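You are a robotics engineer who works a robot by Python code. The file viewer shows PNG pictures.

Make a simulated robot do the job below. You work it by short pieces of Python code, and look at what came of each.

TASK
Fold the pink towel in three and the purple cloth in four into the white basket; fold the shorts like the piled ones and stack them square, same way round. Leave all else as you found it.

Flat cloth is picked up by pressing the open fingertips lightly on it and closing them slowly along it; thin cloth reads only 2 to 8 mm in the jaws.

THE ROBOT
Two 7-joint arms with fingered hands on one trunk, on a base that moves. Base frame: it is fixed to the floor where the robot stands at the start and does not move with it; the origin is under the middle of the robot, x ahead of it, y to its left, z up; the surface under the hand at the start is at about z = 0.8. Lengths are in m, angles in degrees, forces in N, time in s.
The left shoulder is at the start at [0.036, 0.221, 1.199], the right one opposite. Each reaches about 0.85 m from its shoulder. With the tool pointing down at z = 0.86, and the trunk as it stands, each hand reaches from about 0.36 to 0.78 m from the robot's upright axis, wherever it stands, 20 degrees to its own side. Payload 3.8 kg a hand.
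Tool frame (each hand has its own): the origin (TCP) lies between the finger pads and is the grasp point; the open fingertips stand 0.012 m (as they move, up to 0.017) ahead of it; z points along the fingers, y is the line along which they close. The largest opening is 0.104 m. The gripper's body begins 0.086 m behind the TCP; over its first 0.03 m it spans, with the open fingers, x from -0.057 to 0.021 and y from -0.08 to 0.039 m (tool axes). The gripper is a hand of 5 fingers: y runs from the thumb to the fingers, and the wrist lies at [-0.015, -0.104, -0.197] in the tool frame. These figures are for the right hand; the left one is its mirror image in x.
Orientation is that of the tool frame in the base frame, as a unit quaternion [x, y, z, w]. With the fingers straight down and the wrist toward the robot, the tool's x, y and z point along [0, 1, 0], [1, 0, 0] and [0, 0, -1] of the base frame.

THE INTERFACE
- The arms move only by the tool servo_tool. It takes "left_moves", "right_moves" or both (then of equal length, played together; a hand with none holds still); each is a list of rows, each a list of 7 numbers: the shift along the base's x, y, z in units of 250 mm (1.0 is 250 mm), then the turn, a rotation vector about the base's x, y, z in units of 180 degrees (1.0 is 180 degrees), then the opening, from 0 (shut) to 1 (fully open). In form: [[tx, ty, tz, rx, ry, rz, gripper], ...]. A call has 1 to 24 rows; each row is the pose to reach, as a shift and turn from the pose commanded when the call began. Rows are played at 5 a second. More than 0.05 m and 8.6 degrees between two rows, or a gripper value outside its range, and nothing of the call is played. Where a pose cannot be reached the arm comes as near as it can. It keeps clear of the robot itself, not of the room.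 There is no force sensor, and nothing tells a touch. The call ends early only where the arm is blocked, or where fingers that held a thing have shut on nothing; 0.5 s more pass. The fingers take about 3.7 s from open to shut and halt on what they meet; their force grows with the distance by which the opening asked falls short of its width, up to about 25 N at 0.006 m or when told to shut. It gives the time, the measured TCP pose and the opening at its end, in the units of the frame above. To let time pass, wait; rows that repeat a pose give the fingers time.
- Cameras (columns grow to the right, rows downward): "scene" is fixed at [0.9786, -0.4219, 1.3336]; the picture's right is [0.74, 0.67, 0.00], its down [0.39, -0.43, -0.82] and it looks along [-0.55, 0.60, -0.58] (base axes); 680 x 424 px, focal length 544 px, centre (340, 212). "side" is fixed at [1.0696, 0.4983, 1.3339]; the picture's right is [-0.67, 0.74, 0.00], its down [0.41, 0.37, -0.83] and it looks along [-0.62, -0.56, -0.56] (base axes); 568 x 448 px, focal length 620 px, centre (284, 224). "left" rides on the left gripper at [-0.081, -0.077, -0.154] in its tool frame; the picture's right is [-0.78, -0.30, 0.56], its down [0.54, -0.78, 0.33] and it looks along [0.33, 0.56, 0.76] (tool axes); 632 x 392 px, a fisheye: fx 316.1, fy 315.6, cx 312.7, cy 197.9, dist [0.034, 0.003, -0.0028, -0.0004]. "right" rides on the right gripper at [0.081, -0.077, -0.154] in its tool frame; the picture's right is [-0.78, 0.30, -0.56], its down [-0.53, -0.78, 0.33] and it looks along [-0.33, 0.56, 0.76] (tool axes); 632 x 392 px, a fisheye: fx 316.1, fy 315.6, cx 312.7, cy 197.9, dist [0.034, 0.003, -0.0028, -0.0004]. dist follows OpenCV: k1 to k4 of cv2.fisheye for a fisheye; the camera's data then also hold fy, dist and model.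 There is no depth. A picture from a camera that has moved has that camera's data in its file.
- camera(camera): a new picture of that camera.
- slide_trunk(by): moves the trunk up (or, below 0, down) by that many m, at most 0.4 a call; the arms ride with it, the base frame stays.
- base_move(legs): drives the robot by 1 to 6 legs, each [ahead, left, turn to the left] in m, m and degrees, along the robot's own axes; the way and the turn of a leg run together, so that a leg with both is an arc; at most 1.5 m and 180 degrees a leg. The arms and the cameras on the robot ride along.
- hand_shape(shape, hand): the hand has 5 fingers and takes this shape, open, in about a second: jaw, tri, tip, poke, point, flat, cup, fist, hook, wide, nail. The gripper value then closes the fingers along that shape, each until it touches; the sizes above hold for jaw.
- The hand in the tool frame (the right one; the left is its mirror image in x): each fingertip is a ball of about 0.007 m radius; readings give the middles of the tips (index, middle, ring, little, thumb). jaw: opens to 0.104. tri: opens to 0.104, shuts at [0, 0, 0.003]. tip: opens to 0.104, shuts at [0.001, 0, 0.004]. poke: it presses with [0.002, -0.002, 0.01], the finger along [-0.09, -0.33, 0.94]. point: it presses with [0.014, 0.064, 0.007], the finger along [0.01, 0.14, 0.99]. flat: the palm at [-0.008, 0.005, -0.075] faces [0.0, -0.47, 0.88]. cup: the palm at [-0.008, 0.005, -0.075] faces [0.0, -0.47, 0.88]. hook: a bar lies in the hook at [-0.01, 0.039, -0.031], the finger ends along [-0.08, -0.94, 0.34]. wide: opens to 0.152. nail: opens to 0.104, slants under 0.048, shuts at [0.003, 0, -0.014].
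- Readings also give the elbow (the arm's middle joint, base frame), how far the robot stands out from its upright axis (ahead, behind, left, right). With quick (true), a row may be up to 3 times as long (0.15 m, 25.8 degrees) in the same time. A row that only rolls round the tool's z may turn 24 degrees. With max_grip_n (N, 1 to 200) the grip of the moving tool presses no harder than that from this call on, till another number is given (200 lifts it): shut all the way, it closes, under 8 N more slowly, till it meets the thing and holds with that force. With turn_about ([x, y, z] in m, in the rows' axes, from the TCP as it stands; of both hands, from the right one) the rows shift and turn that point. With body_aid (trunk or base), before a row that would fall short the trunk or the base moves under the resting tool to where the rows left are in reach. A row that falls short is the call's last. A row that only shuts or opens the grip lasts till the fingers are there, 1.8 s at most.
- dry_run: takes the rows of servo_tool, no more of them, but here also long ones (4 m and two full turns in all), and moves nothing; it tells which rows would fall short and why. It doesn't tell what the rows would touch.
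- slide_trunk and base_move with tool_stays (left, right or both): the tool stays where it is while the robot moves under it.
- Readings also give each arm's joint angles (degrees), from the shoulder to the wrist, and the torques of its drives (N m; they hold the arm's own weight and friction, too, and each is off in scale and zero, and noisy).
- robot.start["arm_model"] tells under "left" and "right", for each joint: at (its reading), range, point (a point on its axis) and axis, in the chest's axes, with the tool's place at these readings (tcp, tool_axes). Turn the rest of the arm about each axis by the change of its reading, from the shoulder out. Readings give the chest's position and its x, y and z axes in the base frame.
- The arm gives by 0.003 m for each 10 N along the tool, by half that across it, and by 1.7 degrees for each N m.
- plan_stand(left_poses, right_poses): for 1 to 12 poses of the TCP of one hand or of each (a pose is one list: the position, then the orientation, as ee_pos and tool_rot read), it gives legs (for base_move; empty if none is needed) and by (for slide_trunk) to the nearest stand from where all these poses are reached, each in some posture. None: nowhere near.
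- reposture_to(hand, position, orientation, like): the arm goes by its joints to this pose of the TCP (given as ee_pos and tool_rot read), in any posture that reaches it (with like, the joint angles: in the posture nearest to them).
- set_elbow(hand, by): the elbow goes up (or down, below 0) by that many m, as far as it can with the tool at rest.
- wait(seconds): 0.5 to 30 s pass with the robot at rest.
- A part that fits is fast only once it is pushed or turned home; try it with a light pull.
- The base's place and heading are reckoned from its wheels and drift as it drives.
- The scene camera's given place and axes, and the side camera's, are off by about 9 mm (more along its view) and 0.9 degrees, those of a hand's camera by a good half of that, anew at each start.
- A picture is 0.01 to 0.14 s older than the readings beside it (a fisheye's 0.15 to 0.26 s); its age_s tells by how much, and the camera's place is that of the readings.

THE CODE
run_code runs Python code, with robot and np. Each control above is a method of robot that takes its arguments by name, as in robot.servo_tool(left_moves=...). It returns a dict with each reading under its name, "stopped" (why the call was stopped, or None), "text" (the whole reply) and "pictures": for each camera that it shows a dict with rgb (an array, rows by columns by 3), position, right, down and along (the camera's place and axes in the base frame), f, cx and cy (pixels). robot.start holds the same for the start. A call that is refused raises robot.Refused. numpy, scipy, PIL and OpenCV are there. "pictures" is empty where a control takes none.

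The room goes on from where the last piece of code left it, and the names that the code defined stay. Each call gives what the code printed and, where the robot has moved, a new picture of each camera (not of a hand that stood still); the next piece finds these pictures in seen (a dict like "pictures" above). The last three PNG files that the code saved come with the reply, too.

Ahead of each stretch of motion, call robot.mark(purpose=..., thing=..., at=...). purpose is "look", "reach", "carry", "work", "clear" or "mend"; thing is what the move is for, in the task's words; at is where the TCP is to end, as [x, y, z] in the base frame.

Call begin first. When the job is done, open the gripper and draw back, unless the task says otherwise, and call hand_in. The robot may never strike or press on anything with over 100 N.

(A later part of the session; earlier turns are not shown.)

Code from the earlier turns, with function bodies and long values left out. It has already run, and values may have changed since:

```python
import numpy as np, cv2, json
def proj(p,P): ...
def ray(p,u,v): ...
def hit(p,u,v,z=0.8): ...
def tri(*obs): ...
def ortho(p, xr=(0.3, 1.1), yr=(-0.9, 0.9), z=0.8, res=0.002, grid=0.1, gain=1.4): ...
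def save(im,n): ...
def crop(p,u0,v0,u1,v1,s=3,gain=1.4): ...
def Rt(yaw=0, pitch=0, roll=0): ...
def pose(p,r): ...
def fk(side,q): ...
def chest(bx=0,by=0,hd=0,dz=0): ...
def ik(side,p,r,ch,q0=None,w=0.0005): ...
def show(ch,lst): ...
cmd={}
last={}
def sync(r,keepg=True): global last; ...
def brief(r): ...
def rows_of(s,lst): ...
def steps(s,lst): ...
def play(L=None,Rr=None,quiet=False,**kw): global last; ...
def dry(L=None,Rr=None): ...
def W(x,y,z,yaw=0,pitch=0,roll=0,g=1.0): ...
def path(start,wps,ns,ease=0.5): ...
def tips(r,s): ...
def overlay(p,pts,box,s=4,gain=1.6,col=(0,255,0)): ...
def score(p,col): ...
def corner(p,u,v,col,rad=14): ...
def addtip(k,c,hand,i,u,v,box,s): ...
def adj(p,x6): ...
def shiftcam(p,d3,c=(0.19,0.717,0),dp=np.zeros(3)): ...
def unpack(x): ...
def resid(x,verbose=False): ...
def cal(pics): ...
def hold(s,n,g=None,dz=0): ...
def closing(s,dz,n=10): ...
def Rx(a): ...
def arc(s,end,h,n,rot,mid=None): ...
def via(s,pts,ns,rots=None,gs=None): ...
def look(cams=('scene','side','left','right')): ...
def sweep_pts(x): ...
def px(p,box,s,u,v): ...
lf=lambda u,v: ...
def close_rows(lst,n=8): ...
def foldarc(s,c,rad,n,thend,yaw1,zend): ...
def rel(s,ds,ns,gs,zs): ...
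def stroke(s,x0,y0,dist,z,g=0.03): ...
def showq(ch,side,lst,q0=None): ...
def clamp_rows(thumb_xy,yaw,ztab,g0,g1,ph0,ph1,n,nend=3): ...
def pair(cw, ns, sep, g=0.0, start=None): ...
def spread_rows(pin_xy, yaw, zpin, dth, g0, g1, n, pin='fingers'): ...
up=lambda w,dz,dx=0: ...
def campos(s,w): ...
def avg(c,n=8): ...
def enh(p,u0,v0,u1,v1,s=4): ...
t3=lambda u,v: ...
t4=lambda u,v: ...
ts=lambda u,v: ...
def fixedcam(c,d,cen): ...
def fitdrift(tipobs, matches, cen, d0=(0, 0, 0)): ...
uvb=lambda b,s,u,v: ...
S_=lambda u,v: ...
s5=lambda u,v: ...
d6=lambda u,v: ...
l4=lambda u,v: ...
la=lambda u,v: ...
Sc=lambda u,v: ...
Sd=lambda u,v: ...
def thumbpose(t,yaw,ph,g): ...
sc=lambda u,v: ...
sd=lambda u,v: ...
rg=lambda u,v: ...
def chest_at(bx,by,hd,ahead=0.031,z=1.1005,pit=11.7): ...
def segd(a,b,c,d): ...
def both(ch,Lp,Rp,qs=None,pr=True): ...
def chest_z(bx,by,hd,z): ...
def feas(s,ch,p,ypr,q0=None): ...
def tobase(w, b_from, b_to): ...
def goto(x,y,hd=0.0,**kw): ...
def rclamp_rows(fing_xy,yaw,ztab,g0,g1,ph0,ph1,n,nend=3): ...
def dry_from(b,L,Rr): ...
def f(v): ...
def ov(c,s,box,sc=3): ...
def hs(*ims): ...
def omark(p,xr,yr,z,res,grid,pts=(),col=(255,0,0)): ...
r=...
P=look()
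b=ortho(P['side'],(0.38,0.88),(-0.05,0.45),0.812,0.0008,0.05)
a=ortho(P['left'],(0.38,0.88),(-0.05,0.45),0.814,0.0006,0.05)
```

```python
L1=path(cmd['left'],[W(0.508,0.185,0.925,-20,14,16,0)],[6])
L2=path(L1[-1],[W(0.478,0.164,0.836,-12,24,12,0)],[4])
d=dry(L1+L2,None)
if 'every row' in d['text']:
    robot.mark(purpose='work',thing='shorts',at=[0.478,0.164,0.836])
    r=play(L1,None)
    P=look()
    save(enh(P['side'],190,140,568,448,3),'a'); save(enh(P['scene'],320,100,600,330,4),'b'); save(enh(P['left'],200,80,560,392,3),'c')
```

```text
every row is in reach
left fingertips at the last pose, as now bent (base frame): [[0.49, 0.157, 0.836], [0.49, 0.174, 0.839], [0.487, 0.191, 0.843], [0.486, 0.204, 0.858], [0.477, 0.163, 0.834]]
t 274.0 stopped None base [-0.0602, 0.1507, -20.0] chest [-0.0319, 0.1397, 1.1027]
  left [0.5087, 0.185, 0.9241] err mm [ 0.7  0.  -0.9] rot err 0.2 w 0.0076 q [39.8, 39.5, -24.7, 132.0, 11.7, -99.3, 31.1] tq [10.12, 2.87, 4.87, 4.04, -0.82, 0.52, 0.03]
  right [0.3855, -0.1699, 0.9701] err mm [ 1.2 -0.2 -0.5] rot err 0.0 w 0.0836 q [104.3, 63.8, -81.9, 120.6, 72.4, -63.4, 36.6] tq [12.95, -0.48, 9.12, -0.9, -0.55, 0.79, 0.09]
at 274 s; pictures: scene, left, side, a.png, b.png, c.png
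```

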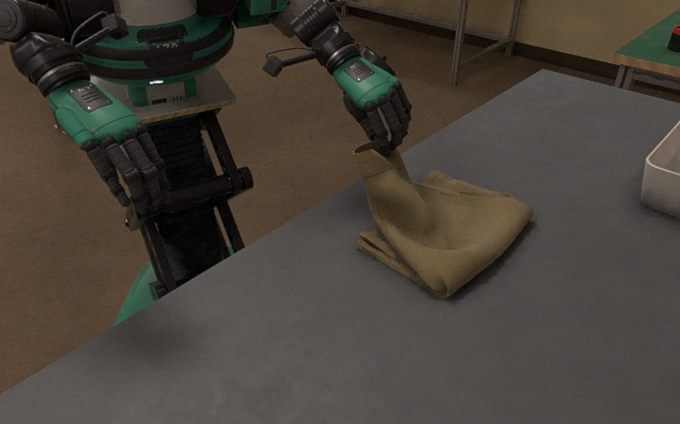

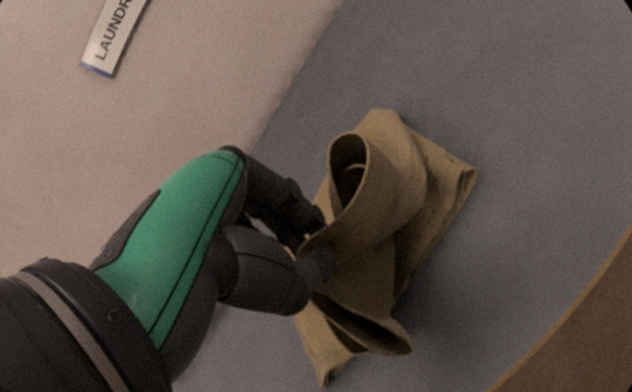

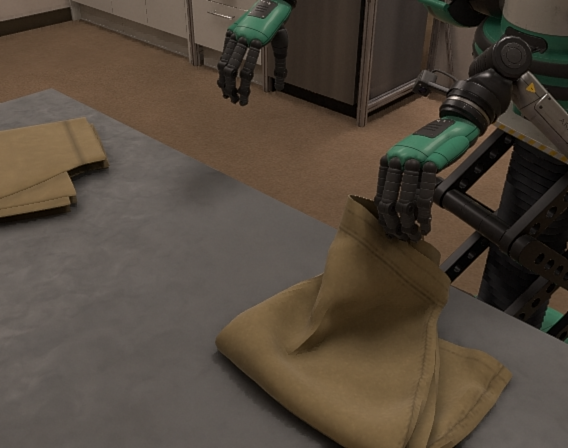

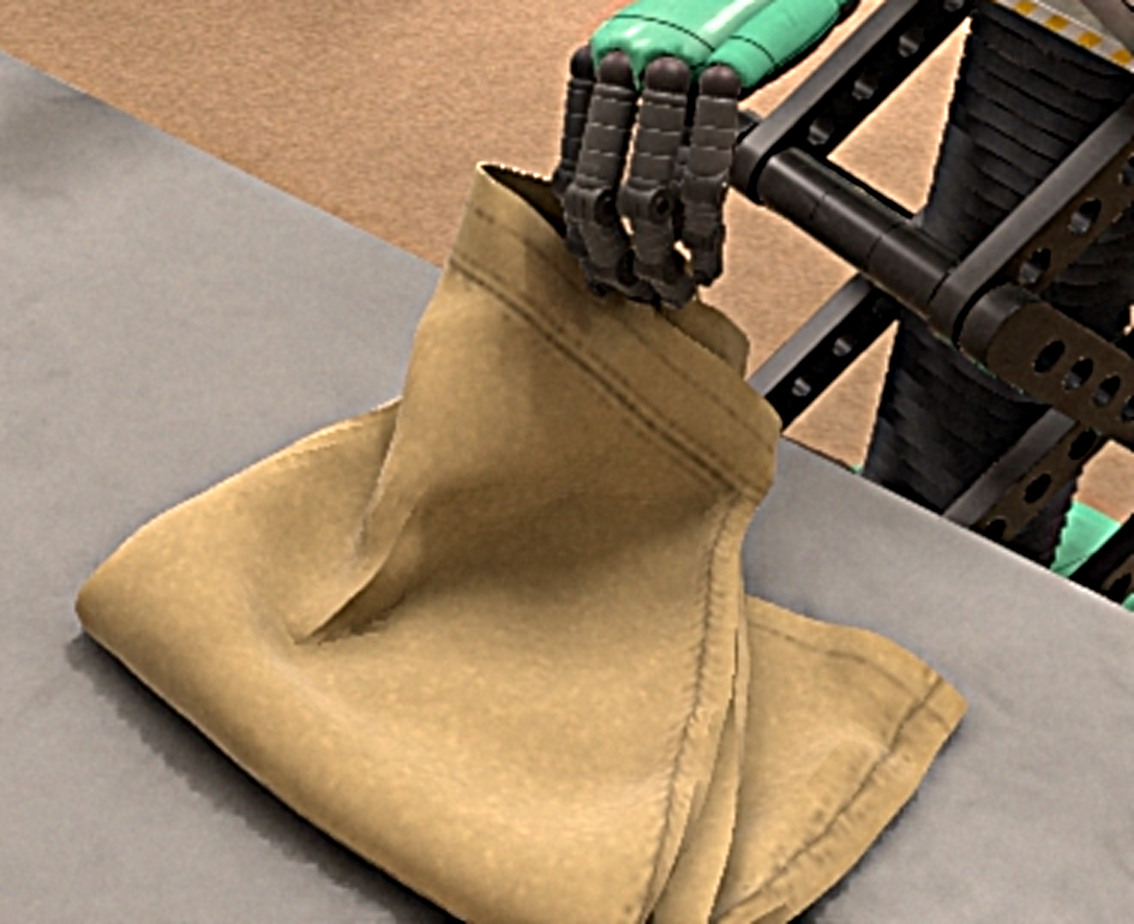

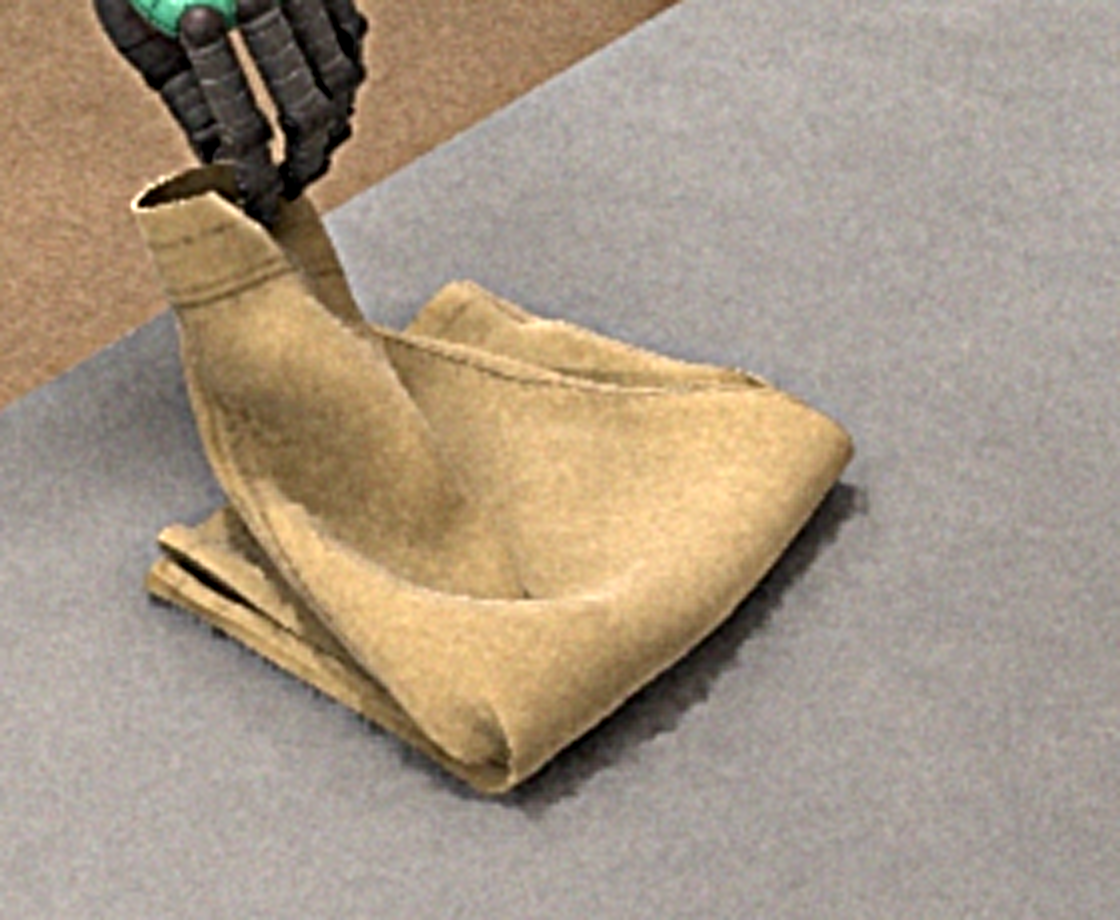

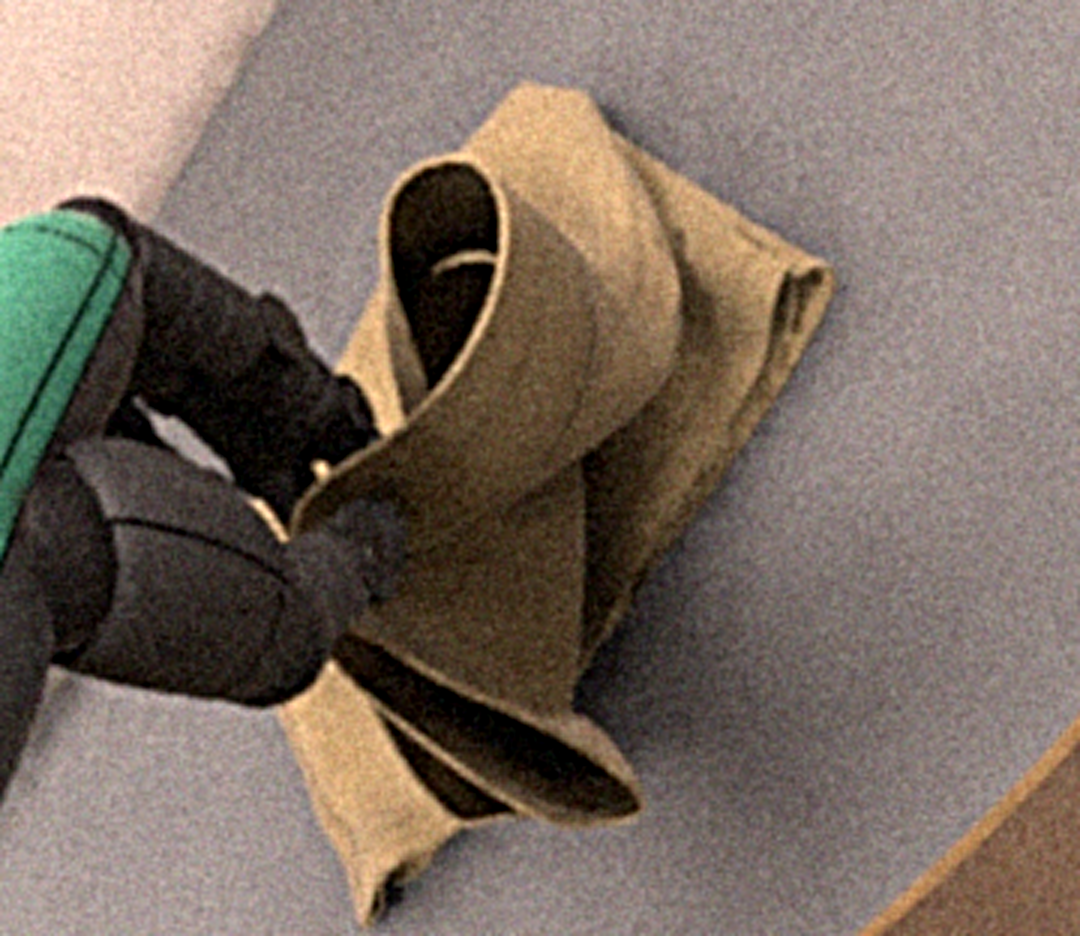

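```python
def ray_pts(p,u,v,zs): return np.array([hit(p,u,v,z) for z in zs])
tcp=cmd['left'][0]
for nm,(u,v) in {'near':(413,349),'near band seam':(391,318),'far':(369,351)}.items():
    X=ray_pts(P['left'],u,v,np.arange(0.83,0.95,0.015))
    print(nm)
    for x in X: print('  ',x.round(3),'d %.3f'%np.linalg.norm(x-tcp),'side',proj(P['side'],x[None])[0].round(0),'scene',proj(P['scene'],x[None])[0].round(0))
A=avg('side',4) if False else P['side']
save(enh(P['side'],400,210,480,330,8),'a'); save(enh(P['right'],0,0,240,110,5),'b')
```

```text
near
   [0.47  0.216 0.83 ] d 0.107 side [431. 285.] scene [372. 182.]
   [0.462 0.208 0.845] d 0.095 side [430. 271.] scene [366. 175.]
   [0.455 0.2   0.86 ] d 0.085 side [430. 256.] scene [360. 167.]
   [0.447 0.192 0.875] d 0.079 side [429. 242.] scene [353. 160.]
   [0.44  0.184 0.89 ] d 0.077 side [428. 228.] scene [347. 152.]
   [0.432 0.176 0.905] d 0.079 side [428. 213.] scene [341. 145.]
   [0.425 0.168 0.92 ] d 0.085 side [427. 199.] scene [334. 137.]
   [0.417 0.16  0.935] d 0.094 side [426. 185.] scene [327. 129.]
near band seam
   [0.504 0.217 0.83 ] d 0.100 side [417. 299.] scene [388. 189.]
   [0.494 0.209 0.845] d 0.085 side [418. 283.] scene [381. 181.]
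   [0.484 0.201 0.86 ] d 0.071 side [418. 267.] scene [373. 173.]
   [0.474 0.193 0.875] d 0.061 side [418. 251.] scene [366. 165.]
   [0.464 0.185 0.89 ] d 0.056 side [419. 236.] scene [358. 157.]
   [0.454 0.177 0.905] d 0.058 side [419. 220.] scene [351. 149.]
   [0.444 0.169 0.92 ] d 0.066 side [419. 205.] scene [343. 140.]
   [0.434 0.161 0.935] d 0.078 side [420. 190.] scene [335. 132.]
far
   [0.498 0.252 0.83 ] d 0.116 side [445. 309.] scene [397. 179.]
   [0.488 0.241 0.845] d 0.100 side [443. 292.] scene [389. 172.]
   [0.479 0.231 0.86 ] d 0.085 side [441. 275.] scene [382. 165.]
   [0.469 0.22  0.875] d 0.072 side [439. 258.] scene [374. 158.]
   [0.46  0.209 0.89 ] d 0.064 side [438. 242.] scene [366. 151.]
   [0.45  0.199 0.905] d 0.063 side [436. 226.] scene [358. 143.]
   [0.44  0.188 0.92 ] d 0.068 side [434. 210.] scene [349. 136.]
   [0.431 0.178 0.935] d 0.078 side [433. 194.] scene [341. 128.]
at 274 s; pictures: a.png, b.png
```

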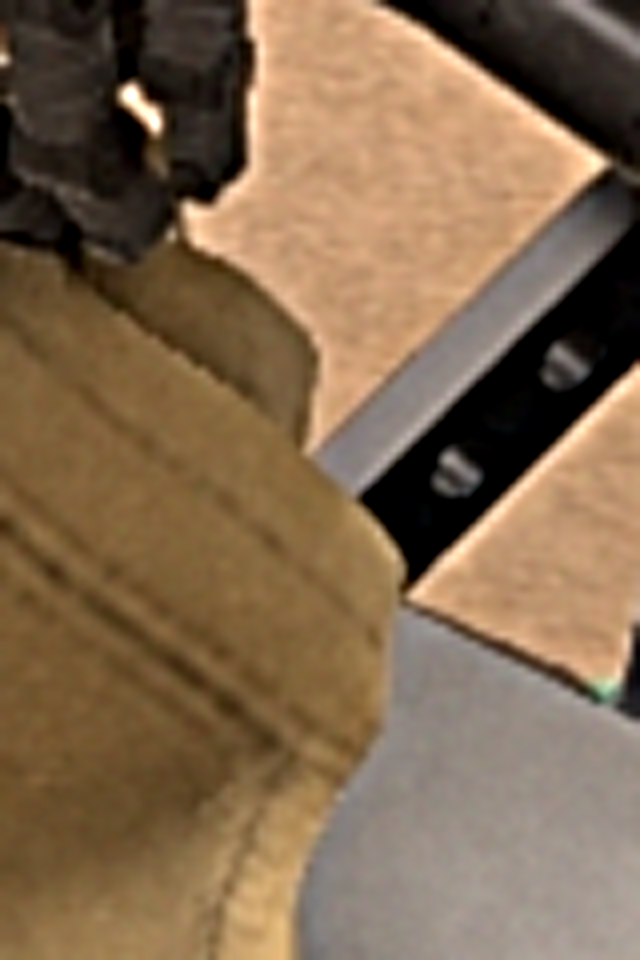

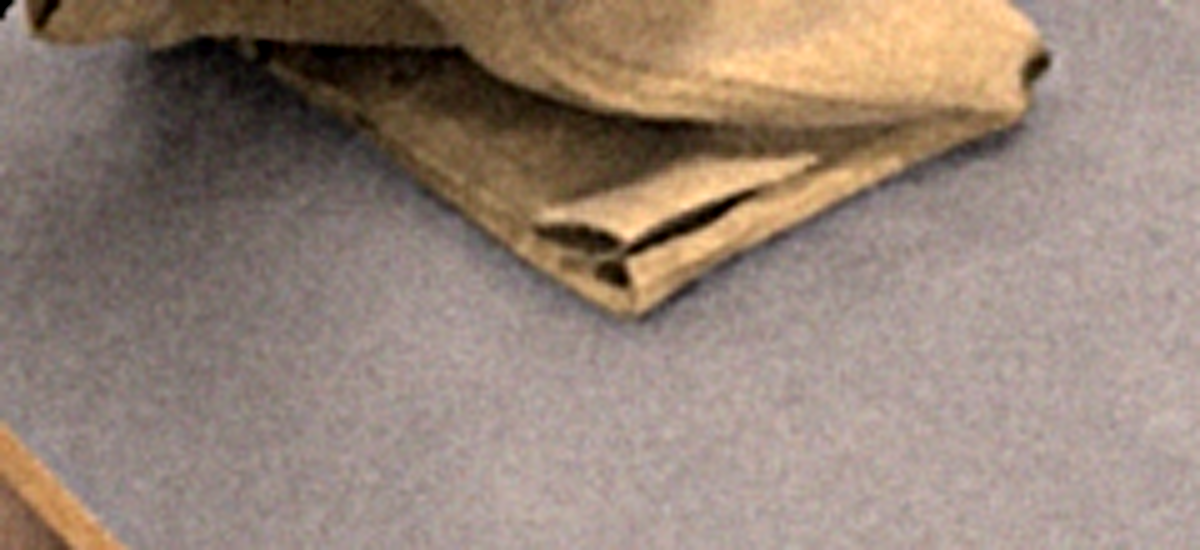

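```python
L=path(cmd['left'],[W(0.510,0.209,0.892,-20,14,22,0),W(0.495,0.185,0.862,-16,18,20,0),W(0.478,0.158,0.836,-10,24,12,0)],[3,3,3])
d=dry(L,None)
if 'every row' in d['text']:
    r=play(L,None)
    P=look()
    save(enh(P['side'],190,140,568,448,3),'a'); save(enh(P['scene'],320,100,600,330,4),'b'); save(enh(P['left'],200,40,560,392,3),'c')
```

```text
every row is in reach
left fingertips at the last pose, as now bent (base frame): [[0.492, 0.151, 0.836], [0.489, 0.168, 0.839], [0.486, 0.185, 0.843], [0.484, 0.198, 0.858], [0.477, 0.157, 0.834]]
t 276.8 stopped None base [-0.0602, 0.1507, -20.0] chest [-0.032, 0.1398, 1.1028]
  left [0.479, 0.158, 0.8357] err mm [ 1.   0.  -0.3] rot err 0.3 w 0.0072 q [25.7, 37.4, -38.3, 132.2, -18.2, -90.6, 51.7] tq [7.96, 2.88, 4.59, 5.45, -0.88, 0.46, -0.02]
  right [0.3854, -0.1697, 0.9702] err mm [ 1.1  0.  -0.4] rot err 0.0 w 0.0836 q [104.3, 63.8, -81.9, 120.6, 72.4, -63.4, 36.6] tq [12.59, 0.12, 9.0, -1.12, -0.51, 0.91, 0.1]
at 277 s; pictures: scene, left, side, a.png, b.png, c.png
```

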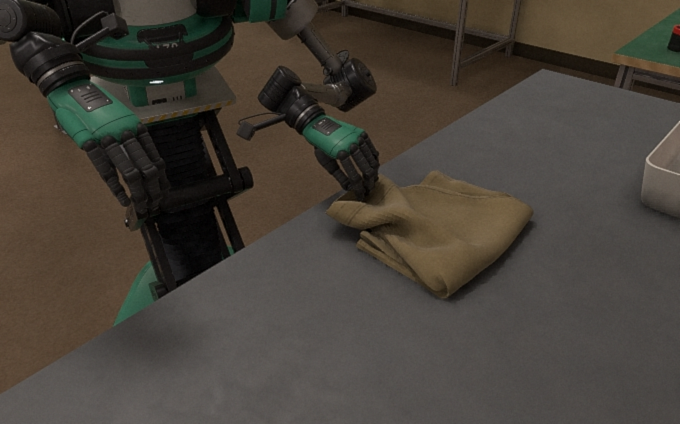

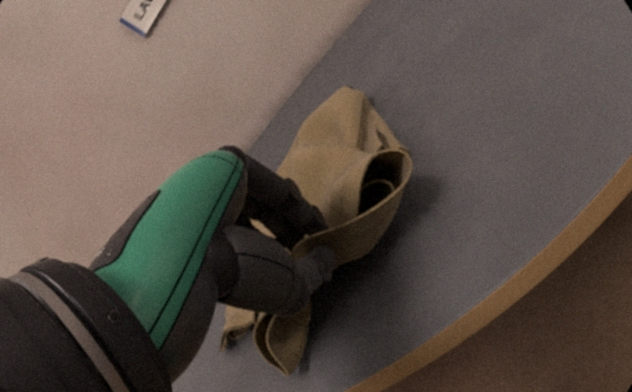

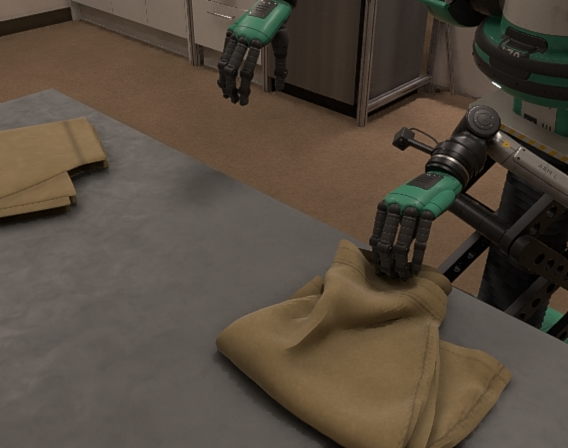

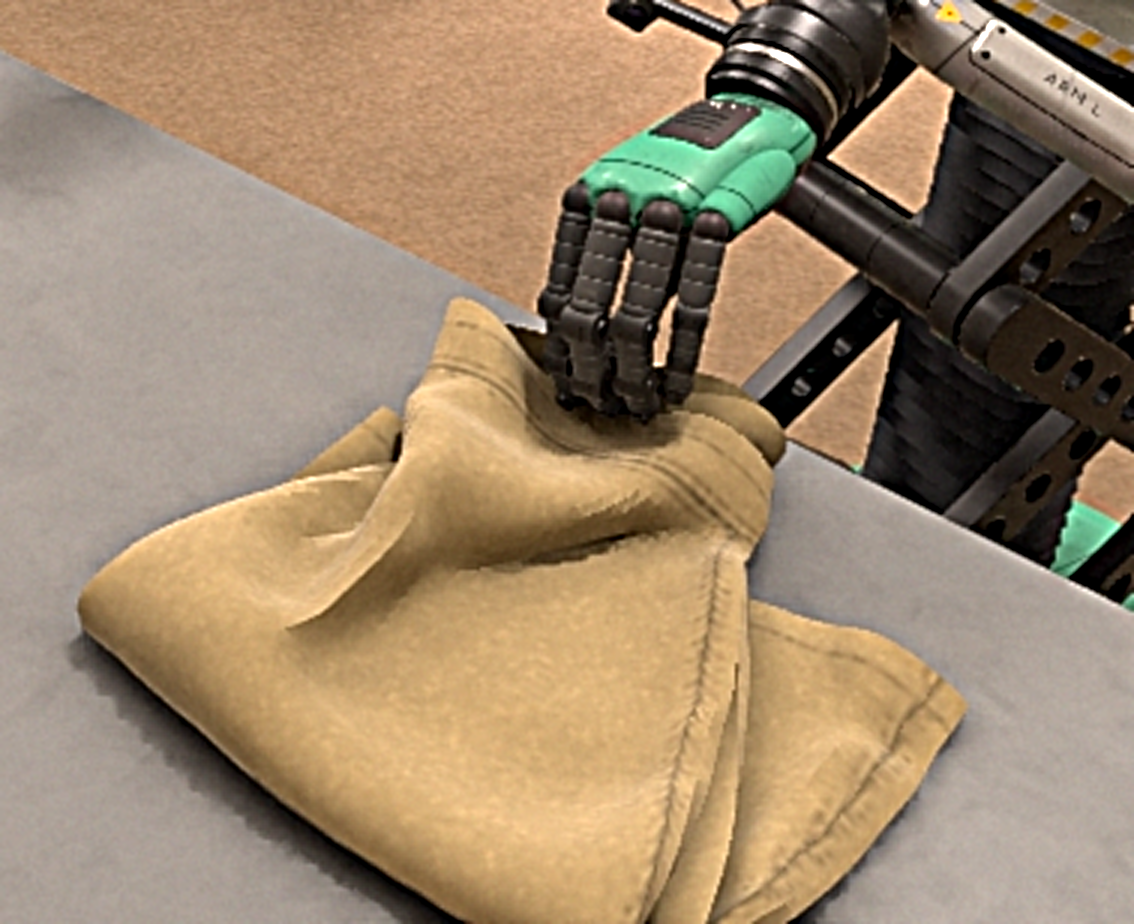

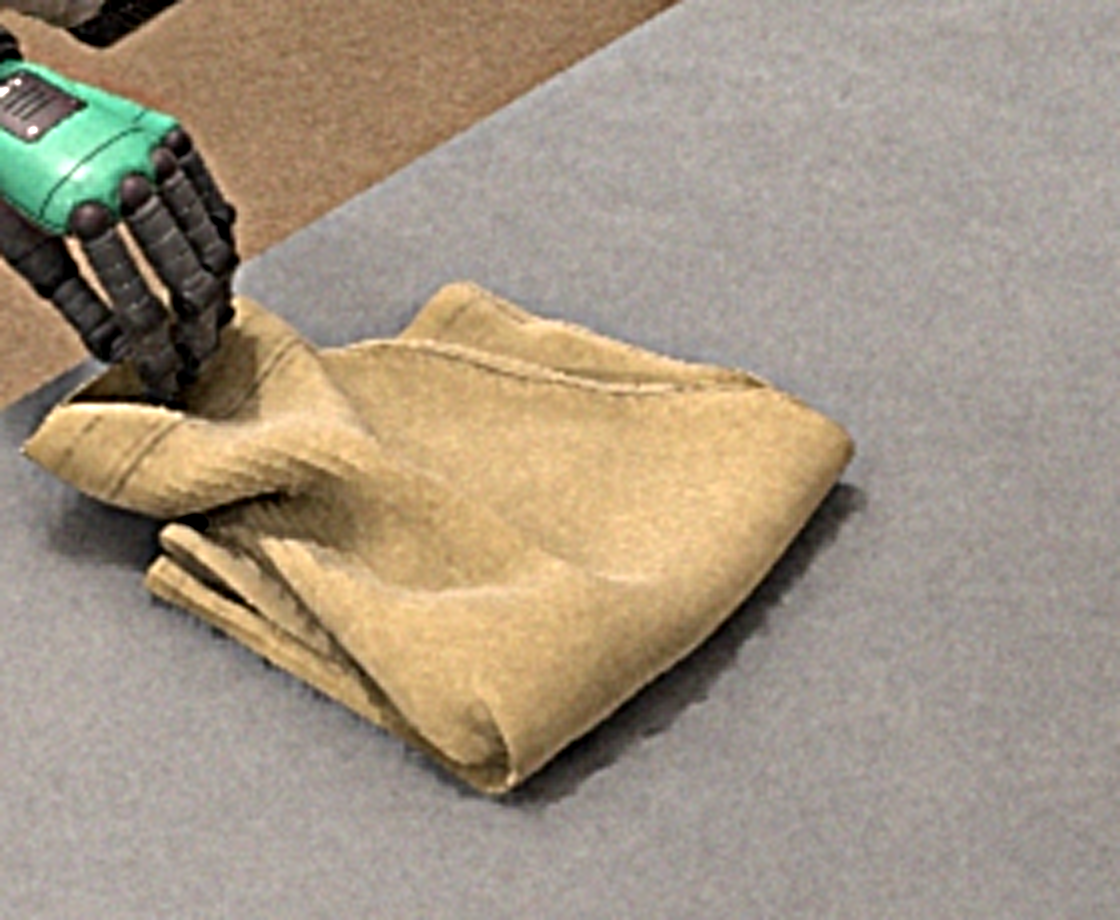

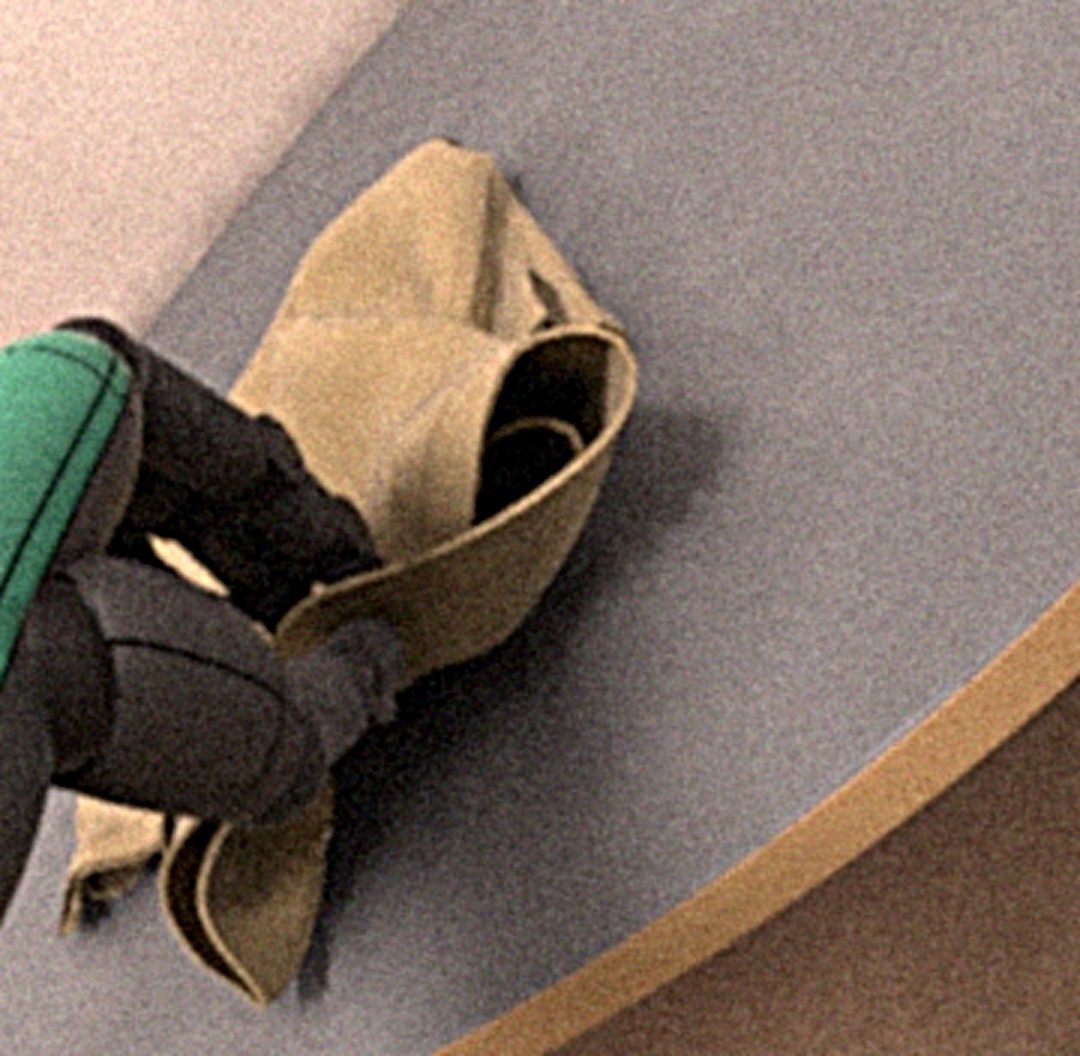

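```python
a=ortho(P['scene'],(0.38,0.80),(0.0,0.42),0.825,0.0006,0.05); b=ortho(P['side'],(0.38,0.80),(0.0,0.42),0.825,0.0006,0.05)
save(hs(a,b),'a'); save(enh(P['right'],0,0,240,110,5),'b')
print('spine right',tri((P['scene'],447,294),(P['side'],217,341),(P['left'],347,87)))
print('loop',tri((P['scene'],327,211),(P['side'],343,240),(P['left'],409,156)))
print('near corner',tri((P['side'],451,287),(P['left'],287,374)))
print('inner hem',tri((P['scene'],361,234),(P['side'],319,276)))
```

```text
spine right (array([0.7184, 0.0766, 0.8213]), array([0.0031, 0.0033, 0.004 ]))
loop (array([0.4834, 0.0812, 0.8421]), array([0.0042, 0.0017, 0.0042]))
near corner (array([0.437 , 0.2266, 0.8127]), array([0.0019, 0.0019]))
inner hem (array([0.5485, 0.0935, 0.8248]), array([0.0004, 0.0004]))
at 277 s; pictures: a.png, b.png
```

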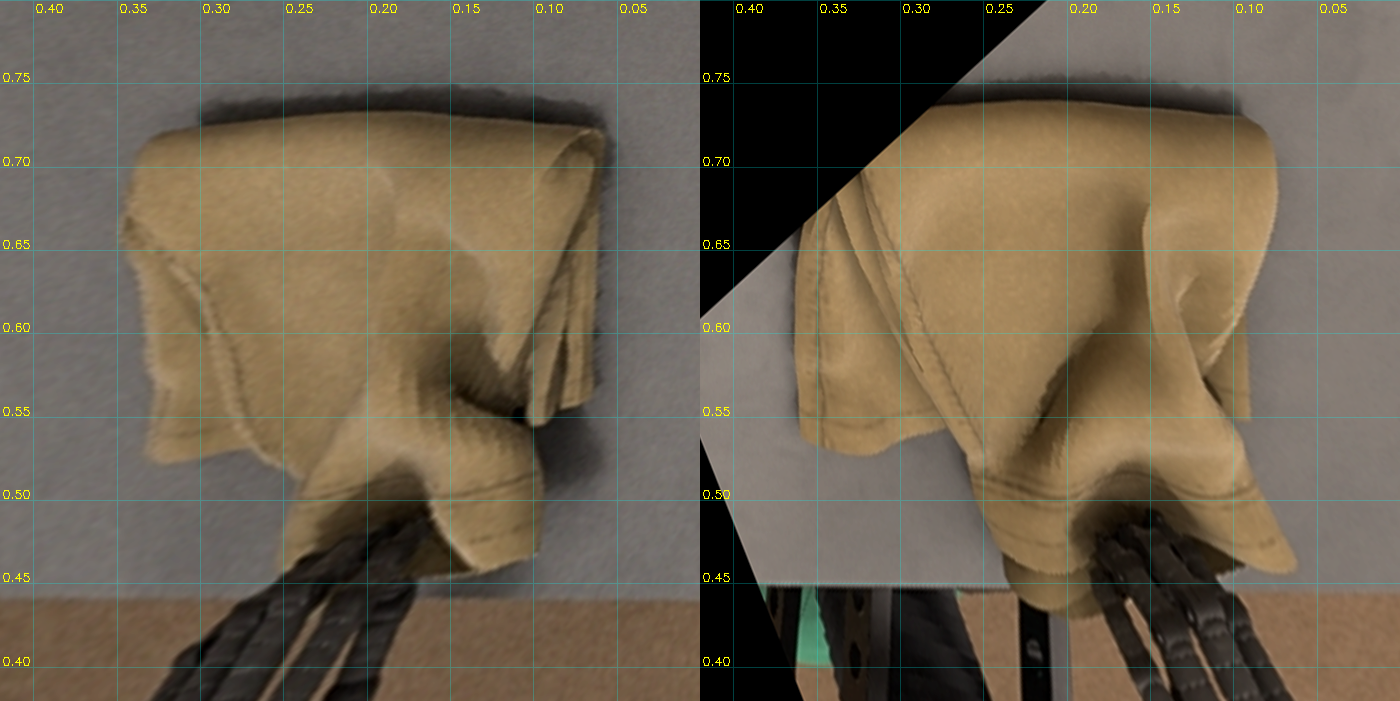

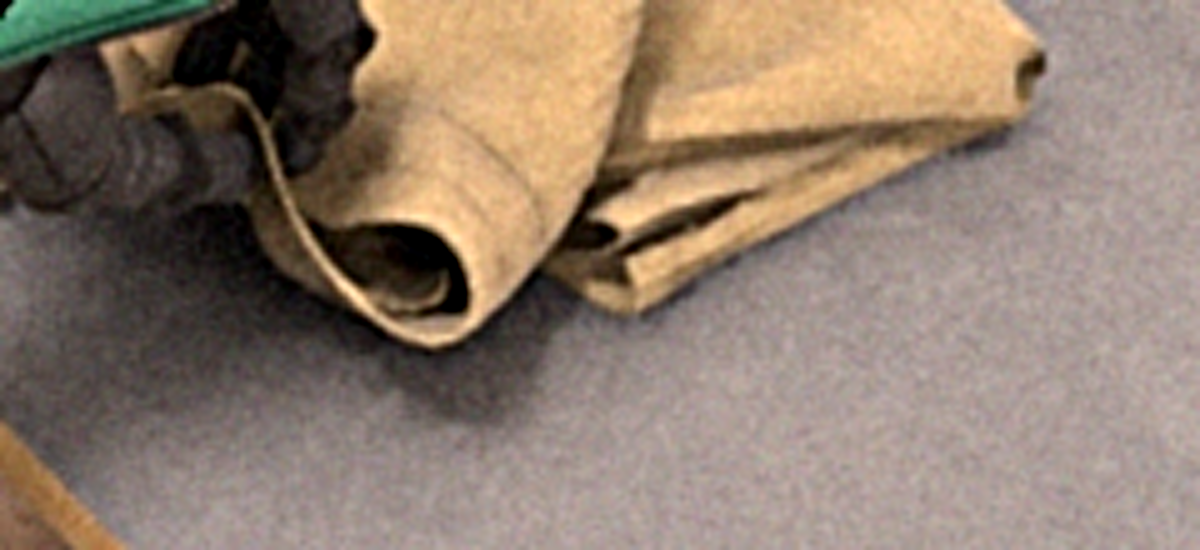

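```python
L=path(cmd['left'],[W(0.468,0.156,0.853,-10,28,0,0),W(0.452,0.158,0.836,-10,34,-8,0)],[3,3])
d=dry(L+path(L[-1],[W(0.435,0.158,0.845,-10,32,-6,0.45),W(0.44,0.165,0.91,-5,20,0,0.5)],[3,3]),None)
```

```text
left hand would fall short: row 9, 10, 11, 12 (row 9: joint 4 at its end (1 is at the shoulder); short by 0.003 m and 0.0 degrees; the last pose is in reach with the trunk moved by 0.05 m; with body_aid the robot looks for a place from which the rows are in reach)
left fingertips at the last pose, as now bent (base frame): [[0.454, 0.159, 0.91], [0.451, 0.177, 0.91], [0.449, 0.193, 0.912], [0.448, 0.208, 0.924], [0.439, 0.165, 0.91]]
at 277 s; pictures: scene, side
```

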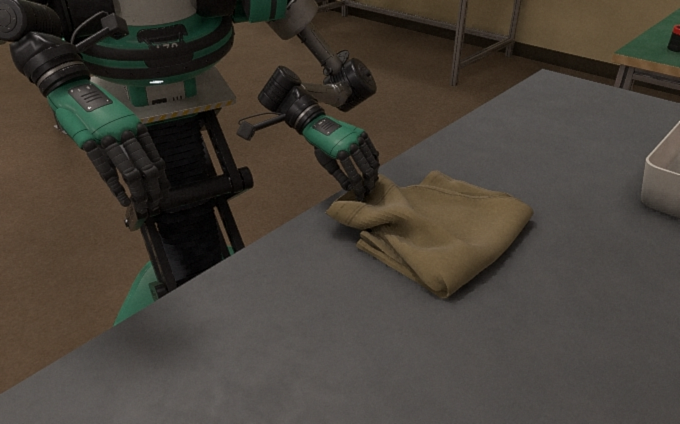

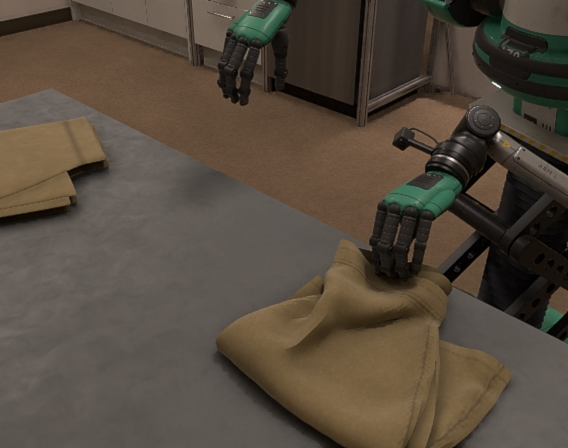

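```python
r=play(L,None)
P=look()
a=ortho(P['scene'],(0.38,0.80),(0.0,0.42),0.825,0.0006,0.05); b=ortho(P['side'],(0.38,0.80),(0.0,0.42),0.825,0.0006,0.05)
save(hs(a,b),'a'); save(enh(P['right'],0,0,240,110,5),'b'); save(enh(P['side'],190,200,568,448,3),'c')
```

```text
t 278.3 stopped None base [-0.0602, 0.1507, -20.0] chest [-0.032, 0.1399, 1.1026]
  left [0.4531, 0.1585, 0.8357] err mm [ 1.1  0.5 -0.3] rot err 0.1 w 0.0072 q [4.0, 50.9, -27.2, 140.8, -22.9, -62.7, 73.5] tq [5.37, 4.29, 4.23, 5.95, -0.98, 0.44, 0.05]
  right [0.3853, -0.1696, 0.9703] err mm [ 1.   0.1 -0.3] rot err 0.0 w 0.0836 q [104.3, 63.8, -81.8, 120.6, 72.5, -63.4, 36.6] tq [12.78, -0.44, 9.19, -1.01, -0.57, 0.81, 0.09]
at 278 s; pictures: scene, left, side, a.png, b.png, c.png
```

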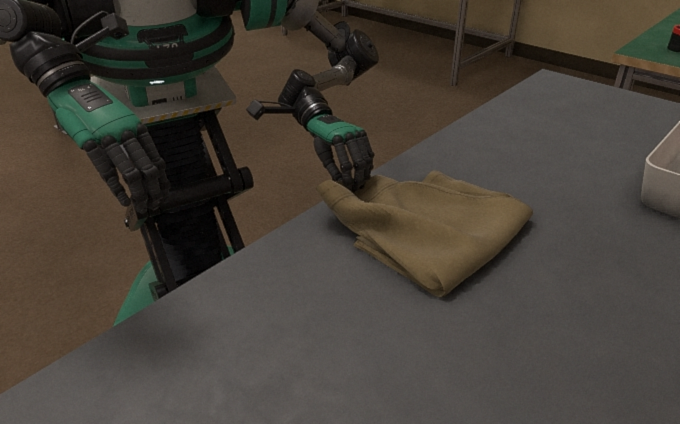

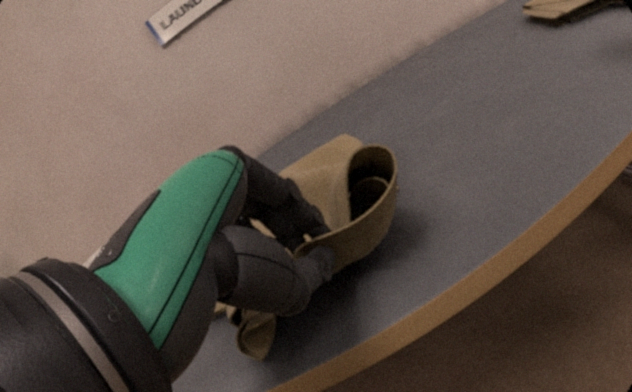

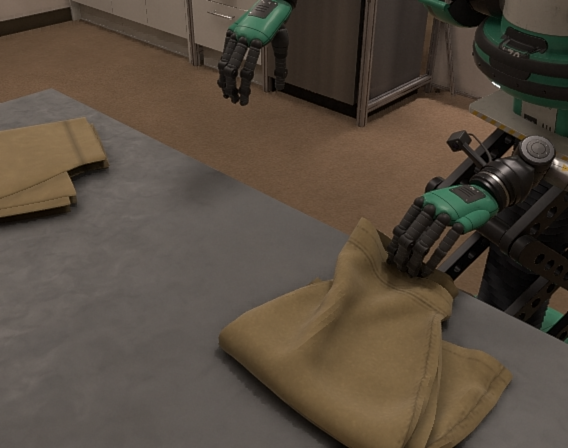

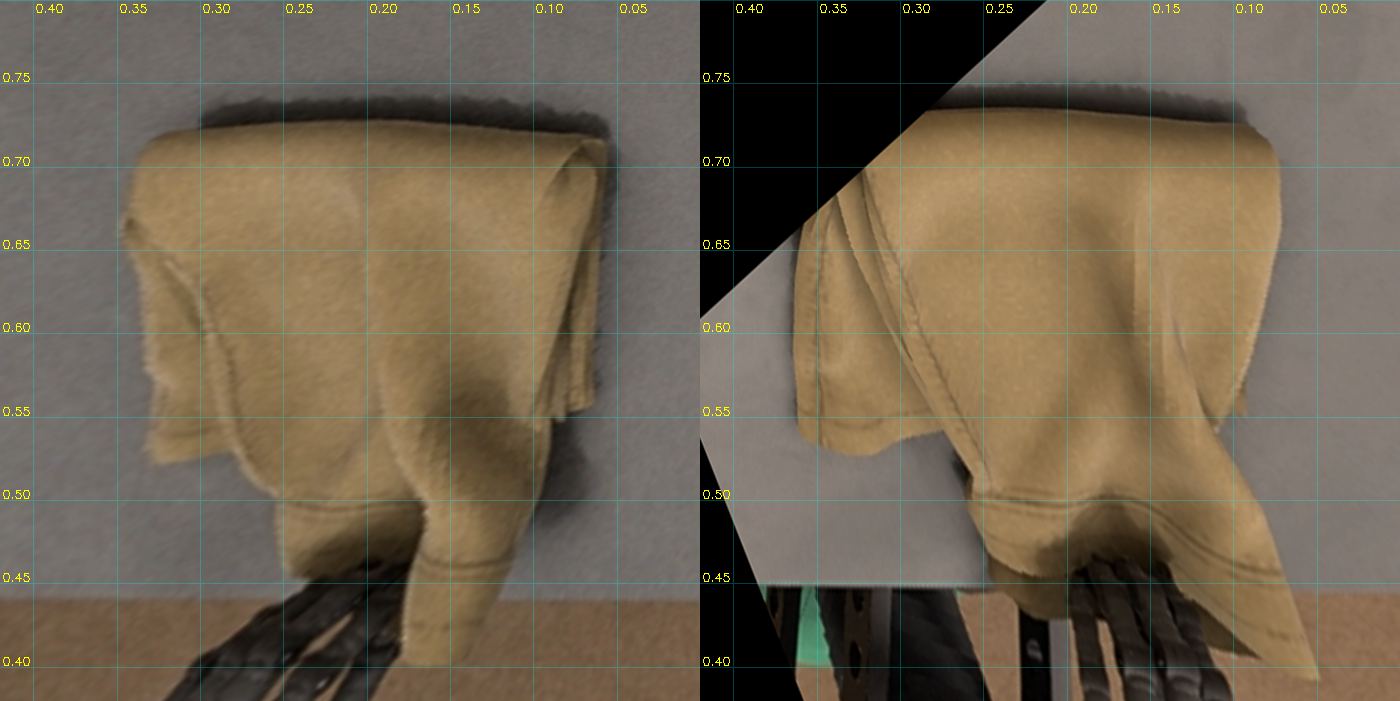

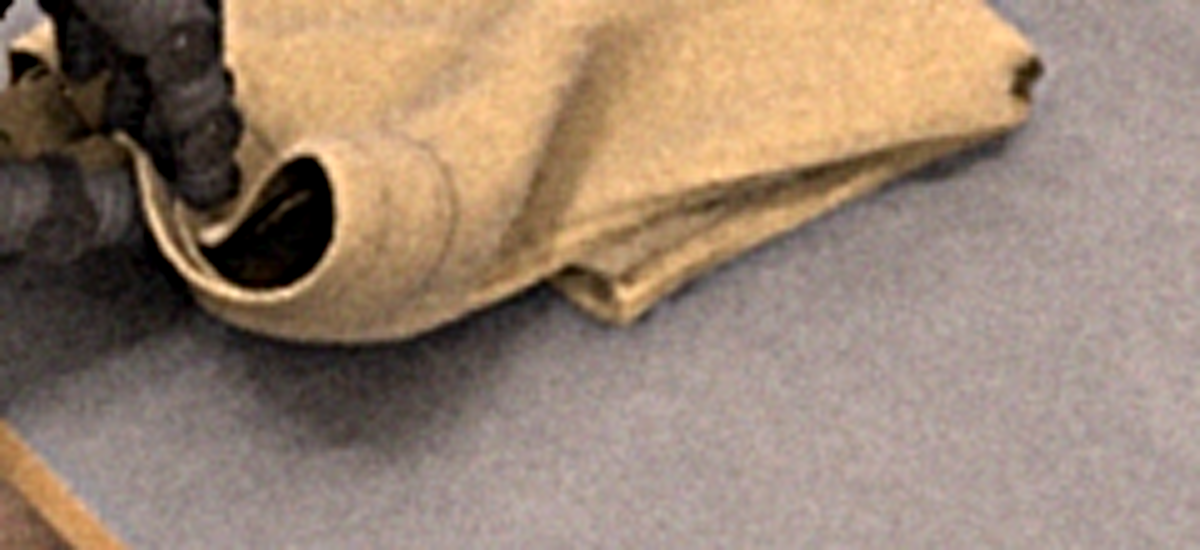

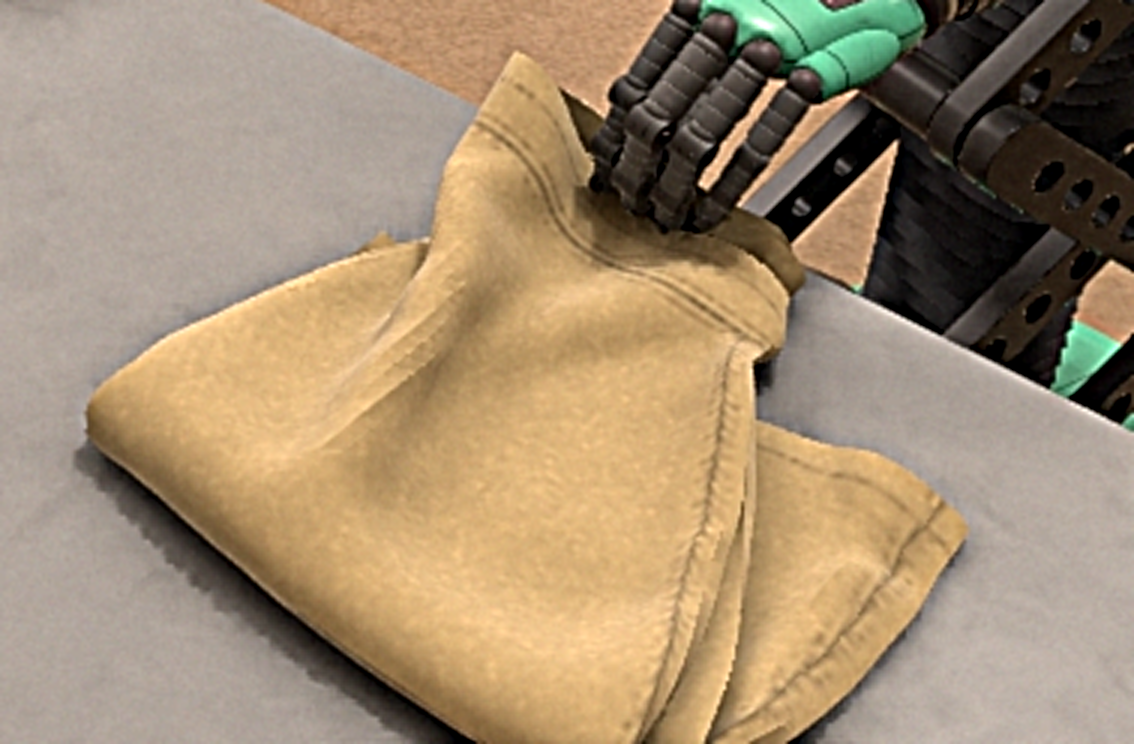

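```python
L=path(cmd['left'],[W(0.452,0.150,0.833,-8,28,4,0)],[2])
L+=path(L[-1],[W(0.437,0.150,0.840,-6,20,4,0.7)],[5])
L+=path(L[-1],[W(0.45,0.165,0.90,-6,8,2,0.8)],[3])
d=dry(L,None)
if 'every row' in d['text']:
    robot.mark(purpose='clear',thing='shorts',at=[0.45,0.165,0.90])
    r=play(L,None)
    P=look()
    a=ortho(P['scene'],(0.38,0.80),(0.0,0.42),0.822,0.0006,0.05); b=ortho(P['side'],(0.38,0.80),(0.0,0.42),0.822,0.0006,0.05)
    save(hs(a,b),'a'); save(enh(P['left'],200,40,560,392,3),'b'); save(enh(P['side'],190,200,568,448,3),'c')
```

```text
every row is in reach
left fingertips at the last pose, as now bent (base frame): [[0.464, 0.159, 0.897], [0.461, 0.177, 0.898], [0.459, 0.193, 0.901], [0.461, 0.207, 0.914], [0.449, 0.164, 0.9]]
t 280.8 stopped None base [-0.0602, 0.1507, -20.0] chest [-0.032, 0.1396, 1.1026]
  left [0.4515, 0.1656, 0.8997] err mm [ 1.5  0.6 -0.3] rot err 0.3 w 0.0817 q [32.5, 28.6, -22.2, 137.2, 5.7, -110.0, 42.5] tq [9.32, 2.04, 3.35, 4.26, -0.69, 0.58, 0.03]
  right [0.3853, -0.1698, 0.9701] err mm [ 1.  -0.1 -0.5] rot err 0.0 w 0.0836 q [104.3, 63.8, -81.9, 120.6, 72.4, -63.4, 36.6] tq [12.59, -0.4, 9.42, -1.44, -0.44, 0.83, 0.11]
at 281 s; pictures: scene, left, side, a.png, b.png, c.png
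```

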